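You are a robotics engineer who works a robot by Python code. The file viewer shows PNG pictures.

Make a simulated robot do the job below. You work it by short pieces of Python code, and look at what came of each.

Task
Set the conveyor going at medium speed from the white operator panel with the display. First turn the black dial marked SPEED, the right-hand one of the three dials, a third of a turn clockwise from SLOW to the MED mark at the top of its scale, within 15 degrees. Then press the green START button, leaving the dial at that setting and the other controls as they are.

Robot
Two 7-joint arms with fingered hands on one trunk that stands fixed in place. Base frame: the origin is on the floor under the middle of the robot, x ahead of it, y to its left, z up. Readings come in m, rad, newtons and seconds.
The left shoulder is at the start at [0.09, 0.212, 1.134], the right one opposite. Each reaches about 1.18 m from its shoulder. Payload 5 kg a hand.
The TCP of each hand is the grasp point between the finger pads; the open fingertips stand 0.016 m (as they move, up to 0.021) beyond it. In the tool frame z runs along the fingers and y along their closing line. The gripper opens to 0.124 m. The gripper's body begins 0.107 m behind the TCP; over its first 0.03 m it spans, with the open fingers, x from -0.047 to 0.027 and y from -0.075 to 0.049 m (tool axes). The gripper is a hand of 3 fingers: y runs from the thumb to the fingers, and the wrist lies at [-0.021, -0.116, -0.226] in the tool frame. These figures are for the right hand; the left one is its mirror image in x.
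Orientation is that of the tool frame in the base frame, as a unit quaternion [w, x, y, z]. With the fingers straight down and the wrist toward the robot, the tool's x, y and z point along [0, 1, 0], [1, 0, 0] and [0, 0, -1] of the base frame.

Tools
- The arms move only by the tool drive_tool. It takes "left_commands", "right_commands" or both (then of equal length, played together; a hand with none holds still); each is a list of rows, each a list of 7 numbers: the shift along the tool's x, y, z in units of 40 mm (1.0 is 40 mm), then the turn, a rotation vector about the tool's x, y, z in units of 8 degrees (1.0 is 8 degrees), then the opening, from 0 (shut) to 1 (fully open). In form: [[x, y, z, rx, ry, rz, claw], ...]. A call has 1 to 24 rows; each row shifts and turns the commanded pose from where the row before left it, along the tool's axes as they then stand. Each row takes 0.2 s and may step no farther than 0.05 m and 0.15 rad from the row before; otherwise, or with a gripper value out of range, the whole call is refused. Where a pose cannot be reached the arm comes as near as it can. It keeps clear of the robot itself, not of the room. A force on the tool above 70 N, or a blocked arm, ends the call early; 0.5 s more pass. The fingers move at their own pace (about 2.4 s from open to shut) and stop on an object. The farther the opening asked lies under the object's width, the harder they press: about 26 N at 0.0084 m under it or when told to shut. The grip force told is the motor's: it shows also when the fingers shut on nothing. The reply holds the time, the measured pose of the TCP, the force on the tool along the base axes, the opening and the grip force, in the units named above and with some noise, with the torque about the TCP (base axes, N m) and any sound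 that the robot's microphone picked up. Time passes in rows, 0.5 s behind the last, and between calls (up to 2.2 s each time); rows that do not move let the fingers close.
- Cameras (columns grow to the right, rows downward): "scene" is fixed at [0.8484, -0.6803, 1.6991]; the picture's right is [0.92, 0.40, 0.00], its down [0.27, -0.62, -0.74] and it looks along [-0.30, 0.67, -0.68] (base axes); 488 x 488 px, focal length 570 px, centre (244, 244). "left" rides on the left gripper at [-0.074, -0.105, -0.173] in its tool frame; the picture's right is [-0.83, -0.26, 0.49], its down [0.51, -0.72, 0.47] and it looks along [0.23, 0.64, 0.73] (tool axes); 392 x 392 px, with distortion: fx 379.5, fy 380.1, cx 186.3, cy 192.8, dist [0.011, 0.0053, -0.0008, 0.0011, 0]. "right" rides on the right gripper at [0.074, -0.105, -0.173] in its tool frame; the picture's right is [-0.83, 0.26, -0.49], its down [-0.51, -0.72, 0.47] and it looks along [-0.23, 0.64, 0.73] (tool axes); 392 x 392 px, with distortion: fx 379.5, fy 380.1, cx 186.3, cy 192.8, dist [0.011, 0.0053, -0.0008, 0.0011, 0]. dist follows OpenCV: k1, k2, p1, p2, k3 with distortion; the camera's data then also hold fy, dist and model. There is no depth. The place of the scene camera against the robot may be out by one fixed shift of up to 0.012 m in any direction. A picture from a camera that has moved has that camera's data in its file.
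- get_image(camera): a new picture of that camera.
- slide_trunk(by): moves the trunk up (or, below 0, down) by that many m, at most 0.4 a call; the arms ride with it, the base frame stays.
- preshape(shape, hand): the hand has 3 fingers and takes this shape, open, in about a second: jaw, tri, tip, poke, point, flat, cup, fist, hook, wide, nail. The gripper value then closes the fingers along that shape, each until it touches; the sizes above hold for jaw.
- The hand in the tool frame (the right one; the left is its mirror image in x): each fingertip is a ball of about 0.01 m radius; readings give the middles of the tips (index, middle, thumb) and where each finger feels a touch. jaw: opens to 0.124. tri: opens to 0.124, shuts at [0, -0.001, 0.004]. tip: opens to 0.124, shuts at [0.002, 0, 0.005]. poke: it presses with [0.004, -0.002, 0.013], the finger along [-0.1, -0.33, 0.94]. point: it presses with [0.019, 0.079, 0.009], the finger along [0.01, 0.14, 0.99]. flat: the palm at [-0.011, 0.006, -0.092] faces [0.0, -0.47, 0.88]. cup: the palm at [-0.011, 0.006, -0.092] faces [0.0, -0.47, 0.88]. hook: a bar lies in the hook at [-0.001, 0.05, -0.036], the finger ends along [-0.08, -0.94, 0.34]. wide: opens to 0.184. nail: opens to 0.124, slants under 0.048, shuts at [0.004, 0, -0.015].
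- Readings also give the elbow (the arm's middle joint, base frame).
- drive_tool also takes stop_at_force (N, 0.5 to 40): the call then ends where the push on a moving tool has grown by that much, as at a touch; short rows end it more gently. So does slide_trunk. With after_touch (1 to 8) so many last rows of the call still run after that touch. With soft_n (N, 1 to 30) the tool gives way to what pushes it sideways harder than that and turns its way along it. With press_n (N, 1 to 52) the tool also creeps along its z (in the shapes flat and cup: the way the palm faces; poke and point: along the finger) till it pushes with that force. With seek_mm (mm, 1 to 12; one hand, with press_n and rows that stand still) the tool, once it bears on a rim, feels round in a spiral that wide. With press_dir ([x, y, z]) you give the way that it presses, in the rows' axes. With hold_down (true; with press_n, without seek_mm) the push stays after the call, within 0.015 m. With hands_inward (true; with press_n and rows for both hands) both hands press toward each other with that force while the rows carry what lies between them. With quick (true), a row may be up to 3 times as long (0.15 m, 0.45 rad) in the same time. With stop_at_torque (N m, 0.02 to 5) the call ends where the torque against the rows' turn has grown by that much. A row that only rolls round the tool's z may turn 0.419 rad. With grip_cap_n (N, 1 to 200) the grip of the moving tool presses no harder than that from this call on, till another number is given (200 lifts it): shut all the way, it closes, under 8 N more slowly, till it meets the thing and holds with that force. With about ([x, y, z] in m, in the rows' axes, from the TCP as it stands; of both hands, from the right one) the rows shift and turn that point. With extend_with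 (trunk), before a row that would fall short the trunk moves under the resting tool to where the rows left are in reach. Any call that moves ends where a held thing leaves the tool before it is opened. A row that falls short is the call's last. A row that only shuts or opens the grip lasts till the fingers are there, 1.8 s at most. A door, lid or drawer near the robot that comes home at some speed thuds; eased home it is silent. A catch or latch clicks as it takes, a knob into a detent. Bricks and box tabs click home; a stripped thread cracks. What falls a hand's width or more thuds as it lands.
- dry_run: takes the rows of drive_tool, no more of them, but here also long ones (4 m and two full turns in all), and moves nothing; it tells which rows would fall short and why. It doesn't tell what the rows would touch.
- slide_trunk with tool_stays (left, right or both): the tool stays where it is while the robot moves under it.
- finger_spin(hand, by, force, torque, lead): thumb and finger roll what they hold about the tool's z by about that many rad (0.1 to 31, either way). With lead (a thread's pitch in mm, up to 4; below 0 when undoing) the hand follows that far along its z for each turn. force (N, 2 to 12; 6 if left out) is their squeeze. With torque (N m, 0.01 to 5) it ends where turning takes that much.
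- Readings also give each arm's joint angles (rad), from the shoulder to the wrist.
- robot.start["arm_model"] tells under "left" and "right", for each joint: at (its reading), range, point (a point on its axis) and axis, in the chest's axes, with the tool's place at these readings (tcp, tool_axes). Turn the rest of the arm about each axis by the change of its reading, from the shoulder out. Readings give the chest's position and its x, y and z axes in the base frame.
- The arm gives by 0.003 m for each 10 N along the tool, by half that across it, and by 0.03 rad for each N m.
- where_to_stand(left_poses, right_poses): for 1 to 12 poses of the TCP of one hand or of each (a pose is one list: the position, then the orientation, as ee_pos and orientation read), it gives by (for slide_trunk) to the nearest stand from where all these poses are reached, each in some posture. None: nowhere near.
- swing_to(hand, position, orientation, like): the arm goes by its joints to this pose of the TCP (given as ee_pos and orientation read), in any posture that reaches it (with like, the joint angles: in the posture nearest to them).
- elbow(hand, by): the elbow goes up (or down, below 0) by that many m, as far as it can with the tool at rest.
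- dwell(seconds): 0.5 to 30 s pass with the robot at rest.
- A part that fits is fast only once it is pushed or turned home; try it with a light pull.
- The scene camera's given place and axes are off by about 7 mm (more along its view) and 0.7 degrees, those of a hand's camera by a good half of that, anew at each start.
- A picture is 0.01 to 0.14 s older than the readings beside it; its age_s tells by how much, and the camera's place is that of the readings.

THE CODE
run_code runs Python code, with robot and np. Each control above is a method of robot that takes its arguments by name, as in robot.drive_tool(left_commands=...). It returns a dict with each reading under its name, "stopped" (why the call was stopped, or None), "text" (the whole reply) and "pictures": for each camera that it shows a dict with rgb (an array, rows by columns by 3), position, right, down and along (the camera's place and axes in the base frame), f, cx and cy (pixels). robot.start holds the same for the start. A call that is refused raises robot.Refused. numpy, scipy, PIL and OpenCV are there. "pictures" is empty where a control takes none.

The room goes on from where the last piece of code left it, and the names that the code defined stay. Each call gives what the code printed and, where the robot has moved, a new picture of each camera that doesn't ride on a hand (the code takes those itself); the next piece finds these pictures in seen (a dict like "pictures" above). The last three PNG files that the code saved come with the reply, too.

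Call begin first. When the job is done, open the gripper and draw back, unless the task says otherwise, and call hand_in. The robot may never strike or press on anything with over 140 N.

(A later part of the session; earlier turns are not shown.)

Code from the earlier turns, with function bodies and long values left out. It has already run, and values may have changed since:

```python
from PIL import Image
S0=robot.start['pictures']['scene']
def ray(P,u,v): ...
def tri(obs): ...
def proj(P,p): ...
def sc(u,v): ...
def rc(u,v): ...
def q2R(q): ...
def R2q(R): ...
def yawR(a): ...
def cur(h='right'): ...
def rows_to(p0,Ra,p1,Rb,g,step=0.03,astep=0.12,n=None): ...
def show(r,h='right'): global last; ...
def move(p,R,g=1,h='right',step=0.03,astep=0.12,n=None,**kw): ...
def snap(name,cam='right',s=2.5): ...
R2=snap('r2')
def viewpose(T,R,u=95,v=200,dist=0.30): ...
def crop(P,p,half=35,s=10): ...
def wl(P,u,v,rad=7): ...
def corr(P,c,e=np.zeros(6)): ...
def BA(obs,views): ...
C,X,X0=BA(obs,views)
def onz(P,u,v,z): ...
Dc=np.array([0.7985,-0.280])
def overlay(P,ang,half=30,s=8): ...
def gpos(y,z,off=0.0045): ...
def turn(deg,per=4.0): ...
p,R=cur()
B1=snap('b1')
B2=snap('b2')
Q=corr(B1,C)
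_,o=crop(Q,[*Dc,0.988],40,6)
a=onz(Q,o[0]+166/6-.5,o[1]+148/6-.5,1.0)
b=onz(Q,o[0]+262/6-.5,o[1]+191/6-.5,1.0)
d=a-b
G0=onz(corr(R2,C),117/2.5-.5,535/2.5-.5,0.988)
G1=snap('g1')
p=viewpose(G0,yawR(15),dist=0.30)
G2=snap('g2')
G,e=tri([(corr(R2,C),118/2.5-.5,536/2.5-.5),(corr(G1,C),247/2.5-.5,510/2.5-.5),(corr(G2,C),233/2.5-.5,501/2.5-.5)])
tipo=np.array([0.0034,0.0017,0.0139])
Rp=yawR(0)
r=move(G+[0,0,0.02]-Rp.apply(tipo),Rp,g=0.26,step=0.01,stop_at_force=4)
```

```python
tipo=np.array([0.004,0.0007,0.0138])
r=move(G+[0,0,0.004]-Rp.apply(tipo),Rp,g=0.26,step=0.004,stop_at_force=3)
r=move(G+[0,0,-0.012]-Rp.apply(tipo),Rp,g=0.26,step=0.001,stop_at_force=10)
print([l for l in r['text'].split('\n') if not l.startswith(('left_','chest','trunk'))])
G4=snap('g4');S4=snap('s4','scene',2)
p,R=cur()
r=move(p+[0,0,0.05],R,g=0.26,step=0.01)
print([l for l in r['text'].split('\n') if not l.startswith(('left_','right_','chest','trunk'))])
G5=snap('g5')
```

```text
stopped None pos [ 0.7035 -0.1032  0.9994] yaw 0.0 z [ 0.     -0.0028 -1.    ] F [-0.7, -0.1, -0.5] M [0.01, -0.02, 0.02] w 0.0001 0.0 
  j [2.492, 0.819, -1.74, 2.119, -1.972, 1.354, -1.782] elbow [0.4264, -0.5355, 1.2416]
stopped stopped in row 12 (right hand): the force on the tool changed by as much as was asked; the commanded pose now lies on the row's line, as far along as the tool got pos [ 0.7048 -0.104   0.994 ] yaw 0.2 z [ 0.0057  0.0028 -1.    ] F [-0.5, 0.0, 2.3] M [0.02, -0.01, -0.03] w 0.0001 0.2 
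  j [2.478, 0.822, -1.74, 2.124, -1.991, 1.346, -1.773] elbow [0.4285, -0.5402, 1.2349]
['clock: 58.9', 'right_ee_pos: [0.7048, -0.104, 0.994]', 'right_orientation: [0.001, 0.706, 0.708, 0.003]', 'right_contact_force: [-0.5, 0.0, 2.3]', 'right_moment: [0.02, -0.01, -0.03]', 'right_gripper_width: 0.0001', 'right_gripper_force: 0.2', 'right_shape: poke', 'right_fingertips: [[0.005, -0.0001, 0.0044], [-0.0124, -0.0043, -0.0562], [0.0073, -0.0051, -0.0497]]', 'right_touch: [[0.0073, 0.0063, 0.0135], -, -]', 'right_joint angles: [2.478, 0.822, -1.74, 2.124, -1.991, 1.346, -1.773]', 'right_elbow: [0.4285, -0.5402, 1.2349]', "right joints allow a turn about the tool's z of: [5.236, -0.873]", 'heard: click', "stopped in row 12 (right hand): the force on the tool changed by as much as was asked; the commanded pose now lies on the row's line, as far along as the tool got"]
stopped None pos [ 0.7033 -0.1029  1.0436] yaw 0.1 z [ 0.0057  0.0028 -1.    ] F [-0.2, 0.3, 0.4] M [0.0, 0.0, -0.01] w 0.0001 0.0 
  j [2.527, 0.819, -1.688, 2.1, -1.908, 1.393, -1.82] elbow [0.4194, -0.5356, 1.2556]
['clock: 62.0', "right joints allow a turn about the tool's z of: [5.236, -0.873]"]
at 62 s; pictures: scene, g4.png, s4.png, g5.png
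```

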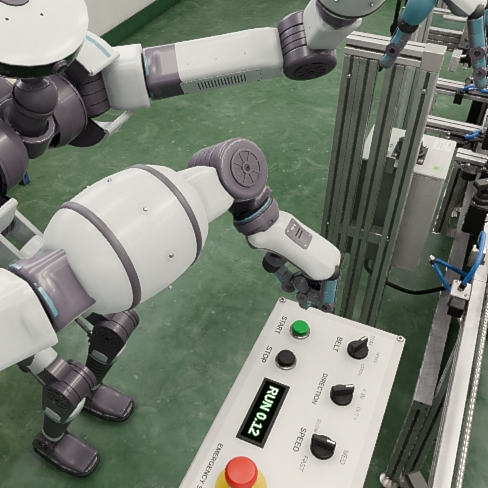

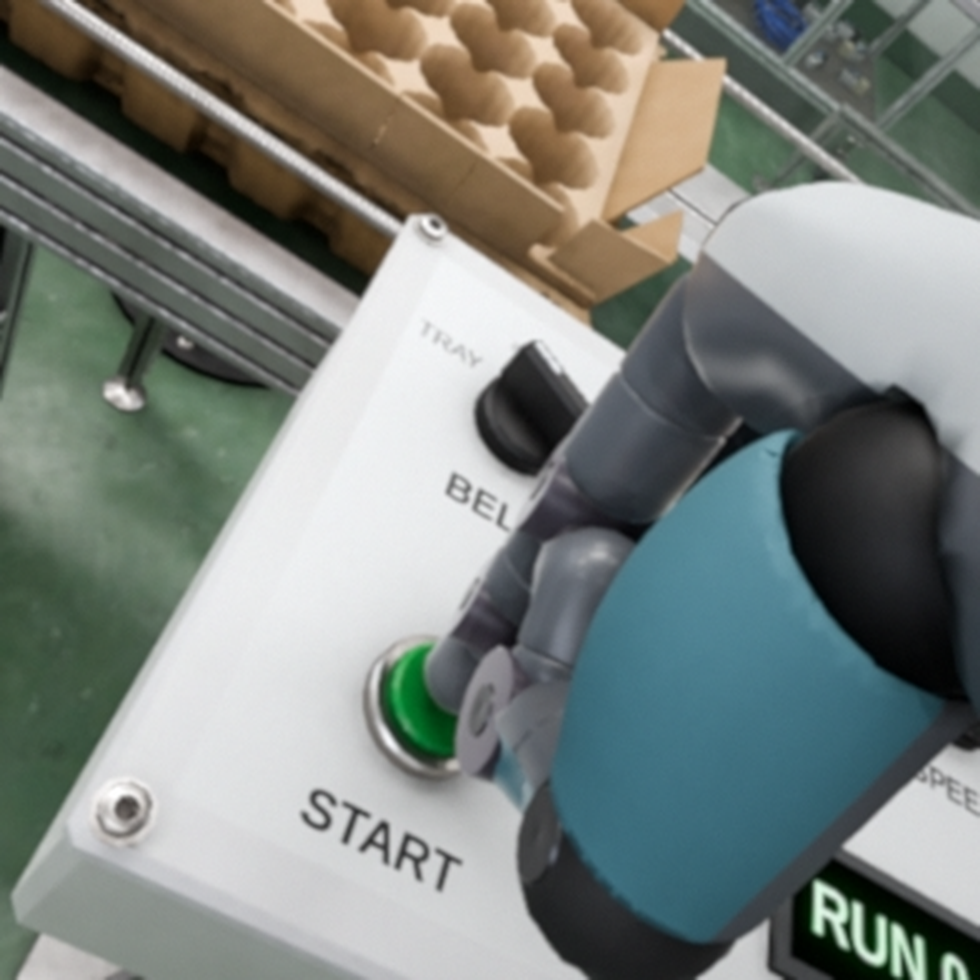

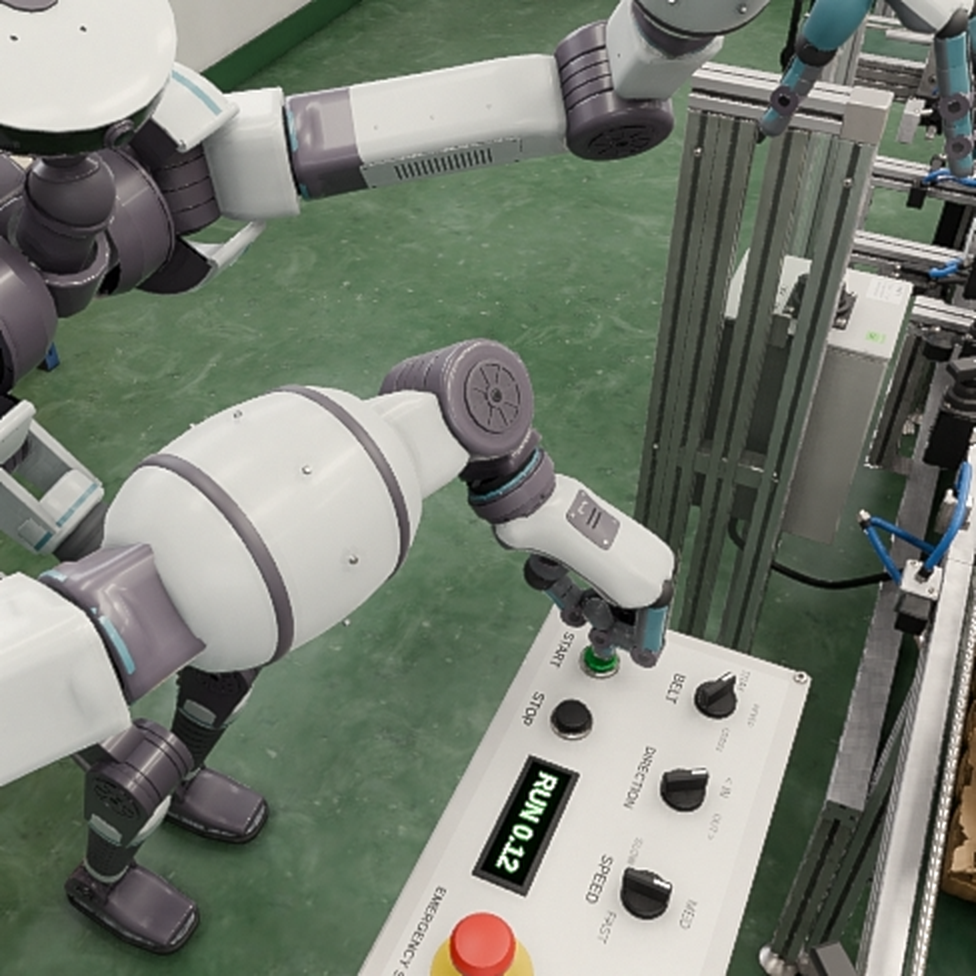

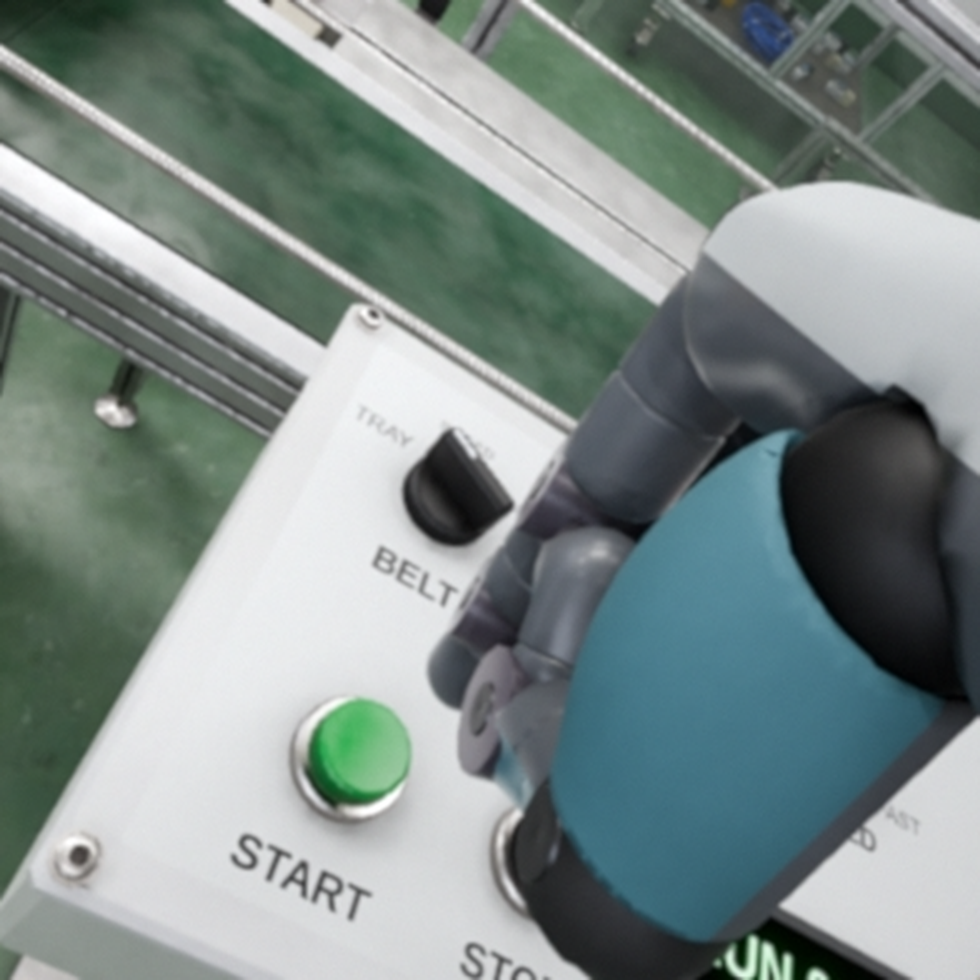

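```python
p,R=cur()
r=move([0.68,-0.13,1.14],Rp,g=0.26)
r=robot.preshape(shape='jaw',hand='right');show(r)
r=move([0.56,-0.30,1.22],Rp,g=1)
r=robot.drive_tool(right_commands=[[0,0,0,0,0,0,1]]*4);show(r)
print(r['left_contact_force'],r.get('heard'))
F1=snap('f1');S5=snap(None,'scene')
box=(170,280,430,488)
Image.fromarray(np.hstack([np.array(Image.fromarray(P['rgb']).crop(box).resize((780,624),Image.LANCZOS)) for P in (S0,S5)])).save('cmp.png')
```

```text
stopped None pos [ 0.6816 -0.1323  1.1393] yaw 0.2 z [ 0.0014 -0.0042 -1.    ] F [1.4, -0.5, -0.3] M [0.0, 0.01, -0.02] w 0.0001 0.1 
  j [2.646, 0.866, -1.616, 2.073, -1.742, 1.473, -1.929] elbow [0.3867, -0.5528, 1.2909]
stopped None pos [ 0.6807 -0.132   1.139 ] yaw 0.2 z [ 0.0014 -0.0042 -1.    ] F [0.4, -0.7, 0.4] M [0.01, 0.01, 0.01] w 0.1122 0.0 
  j [2.646, 0.866, -1.618, 2.073, -1.742, 1.475, -1.929] elbow [0.3869, -0.5537, 1.2925]
stopped None pos [ 0.5604 -0.297   1.2219] yaw -0.2 z [-0.     -0.0028 -1.    ] F [-0.1, -0.5, -1.5] M [0.01, 0.02, -0.02] w 0.1227 0.0 
  j [2.69, 1.241, -1.344, 2.192, -1.536, 1.693, -2.19] elbow [0.2489, -0.6534, 1.2332]
stopped None pos [ 0.5594 -0.2974  1.2216] yaw -0.2 z [-0.     -0.0028 -1.    ] F [-0.1, -0.4, 0.0] M [0.01, 0.03, 0.02] w 0.1227 0.0 
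  j [2.69, 1.243, -1.344, 2.19, -1.536, 1.693, -2.192] elbow [0.2468, -0.6539, 1.2328]
[-0.2, -0.1, -0.9] None
at 70 s; pictures: scene, f1.png, cmp.png
```

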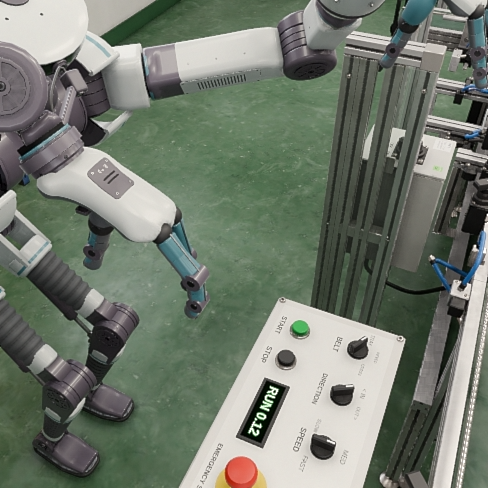

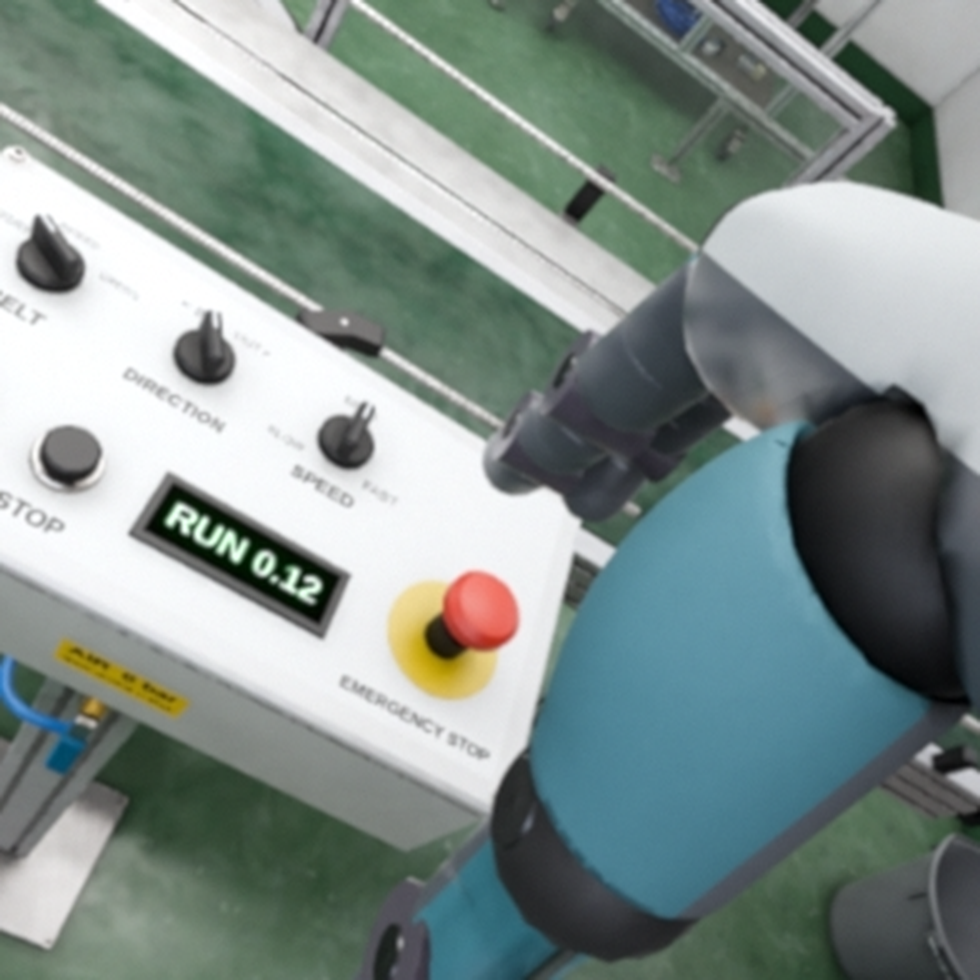

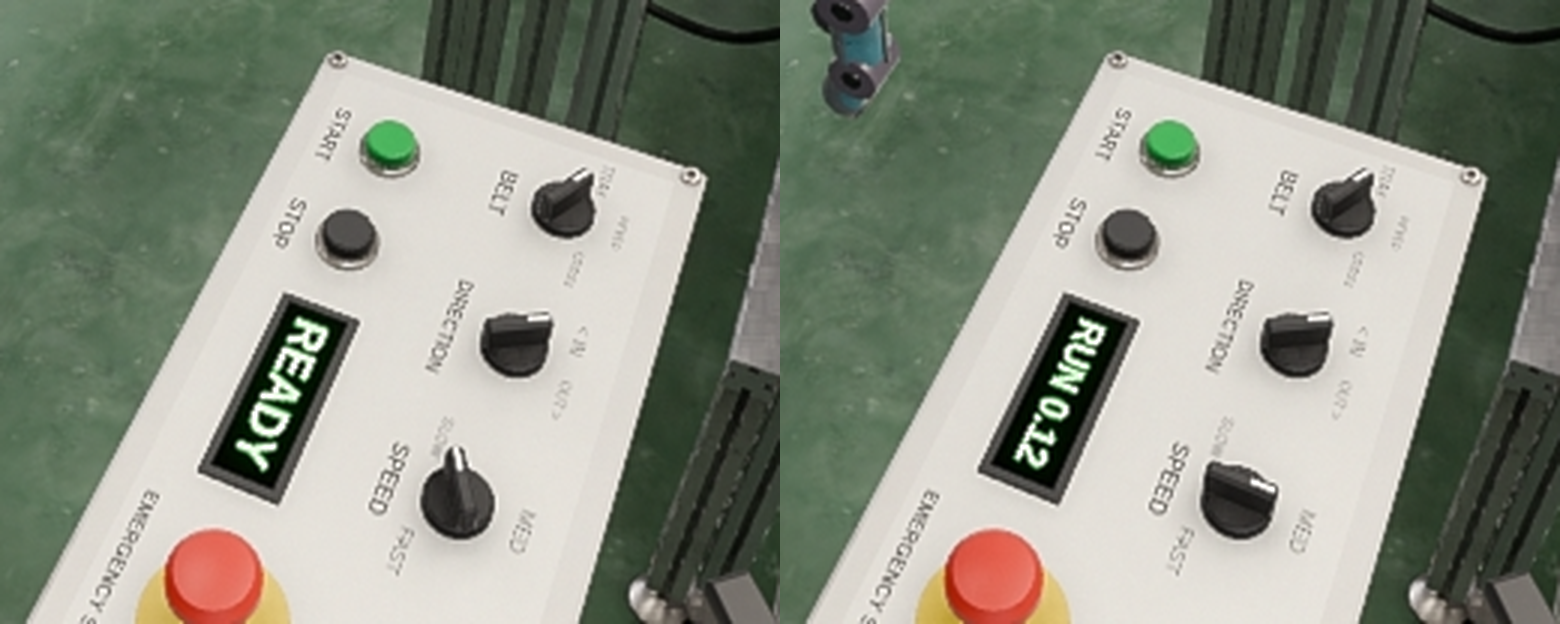

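Request:
hand_in()

```text
Handed in.
```

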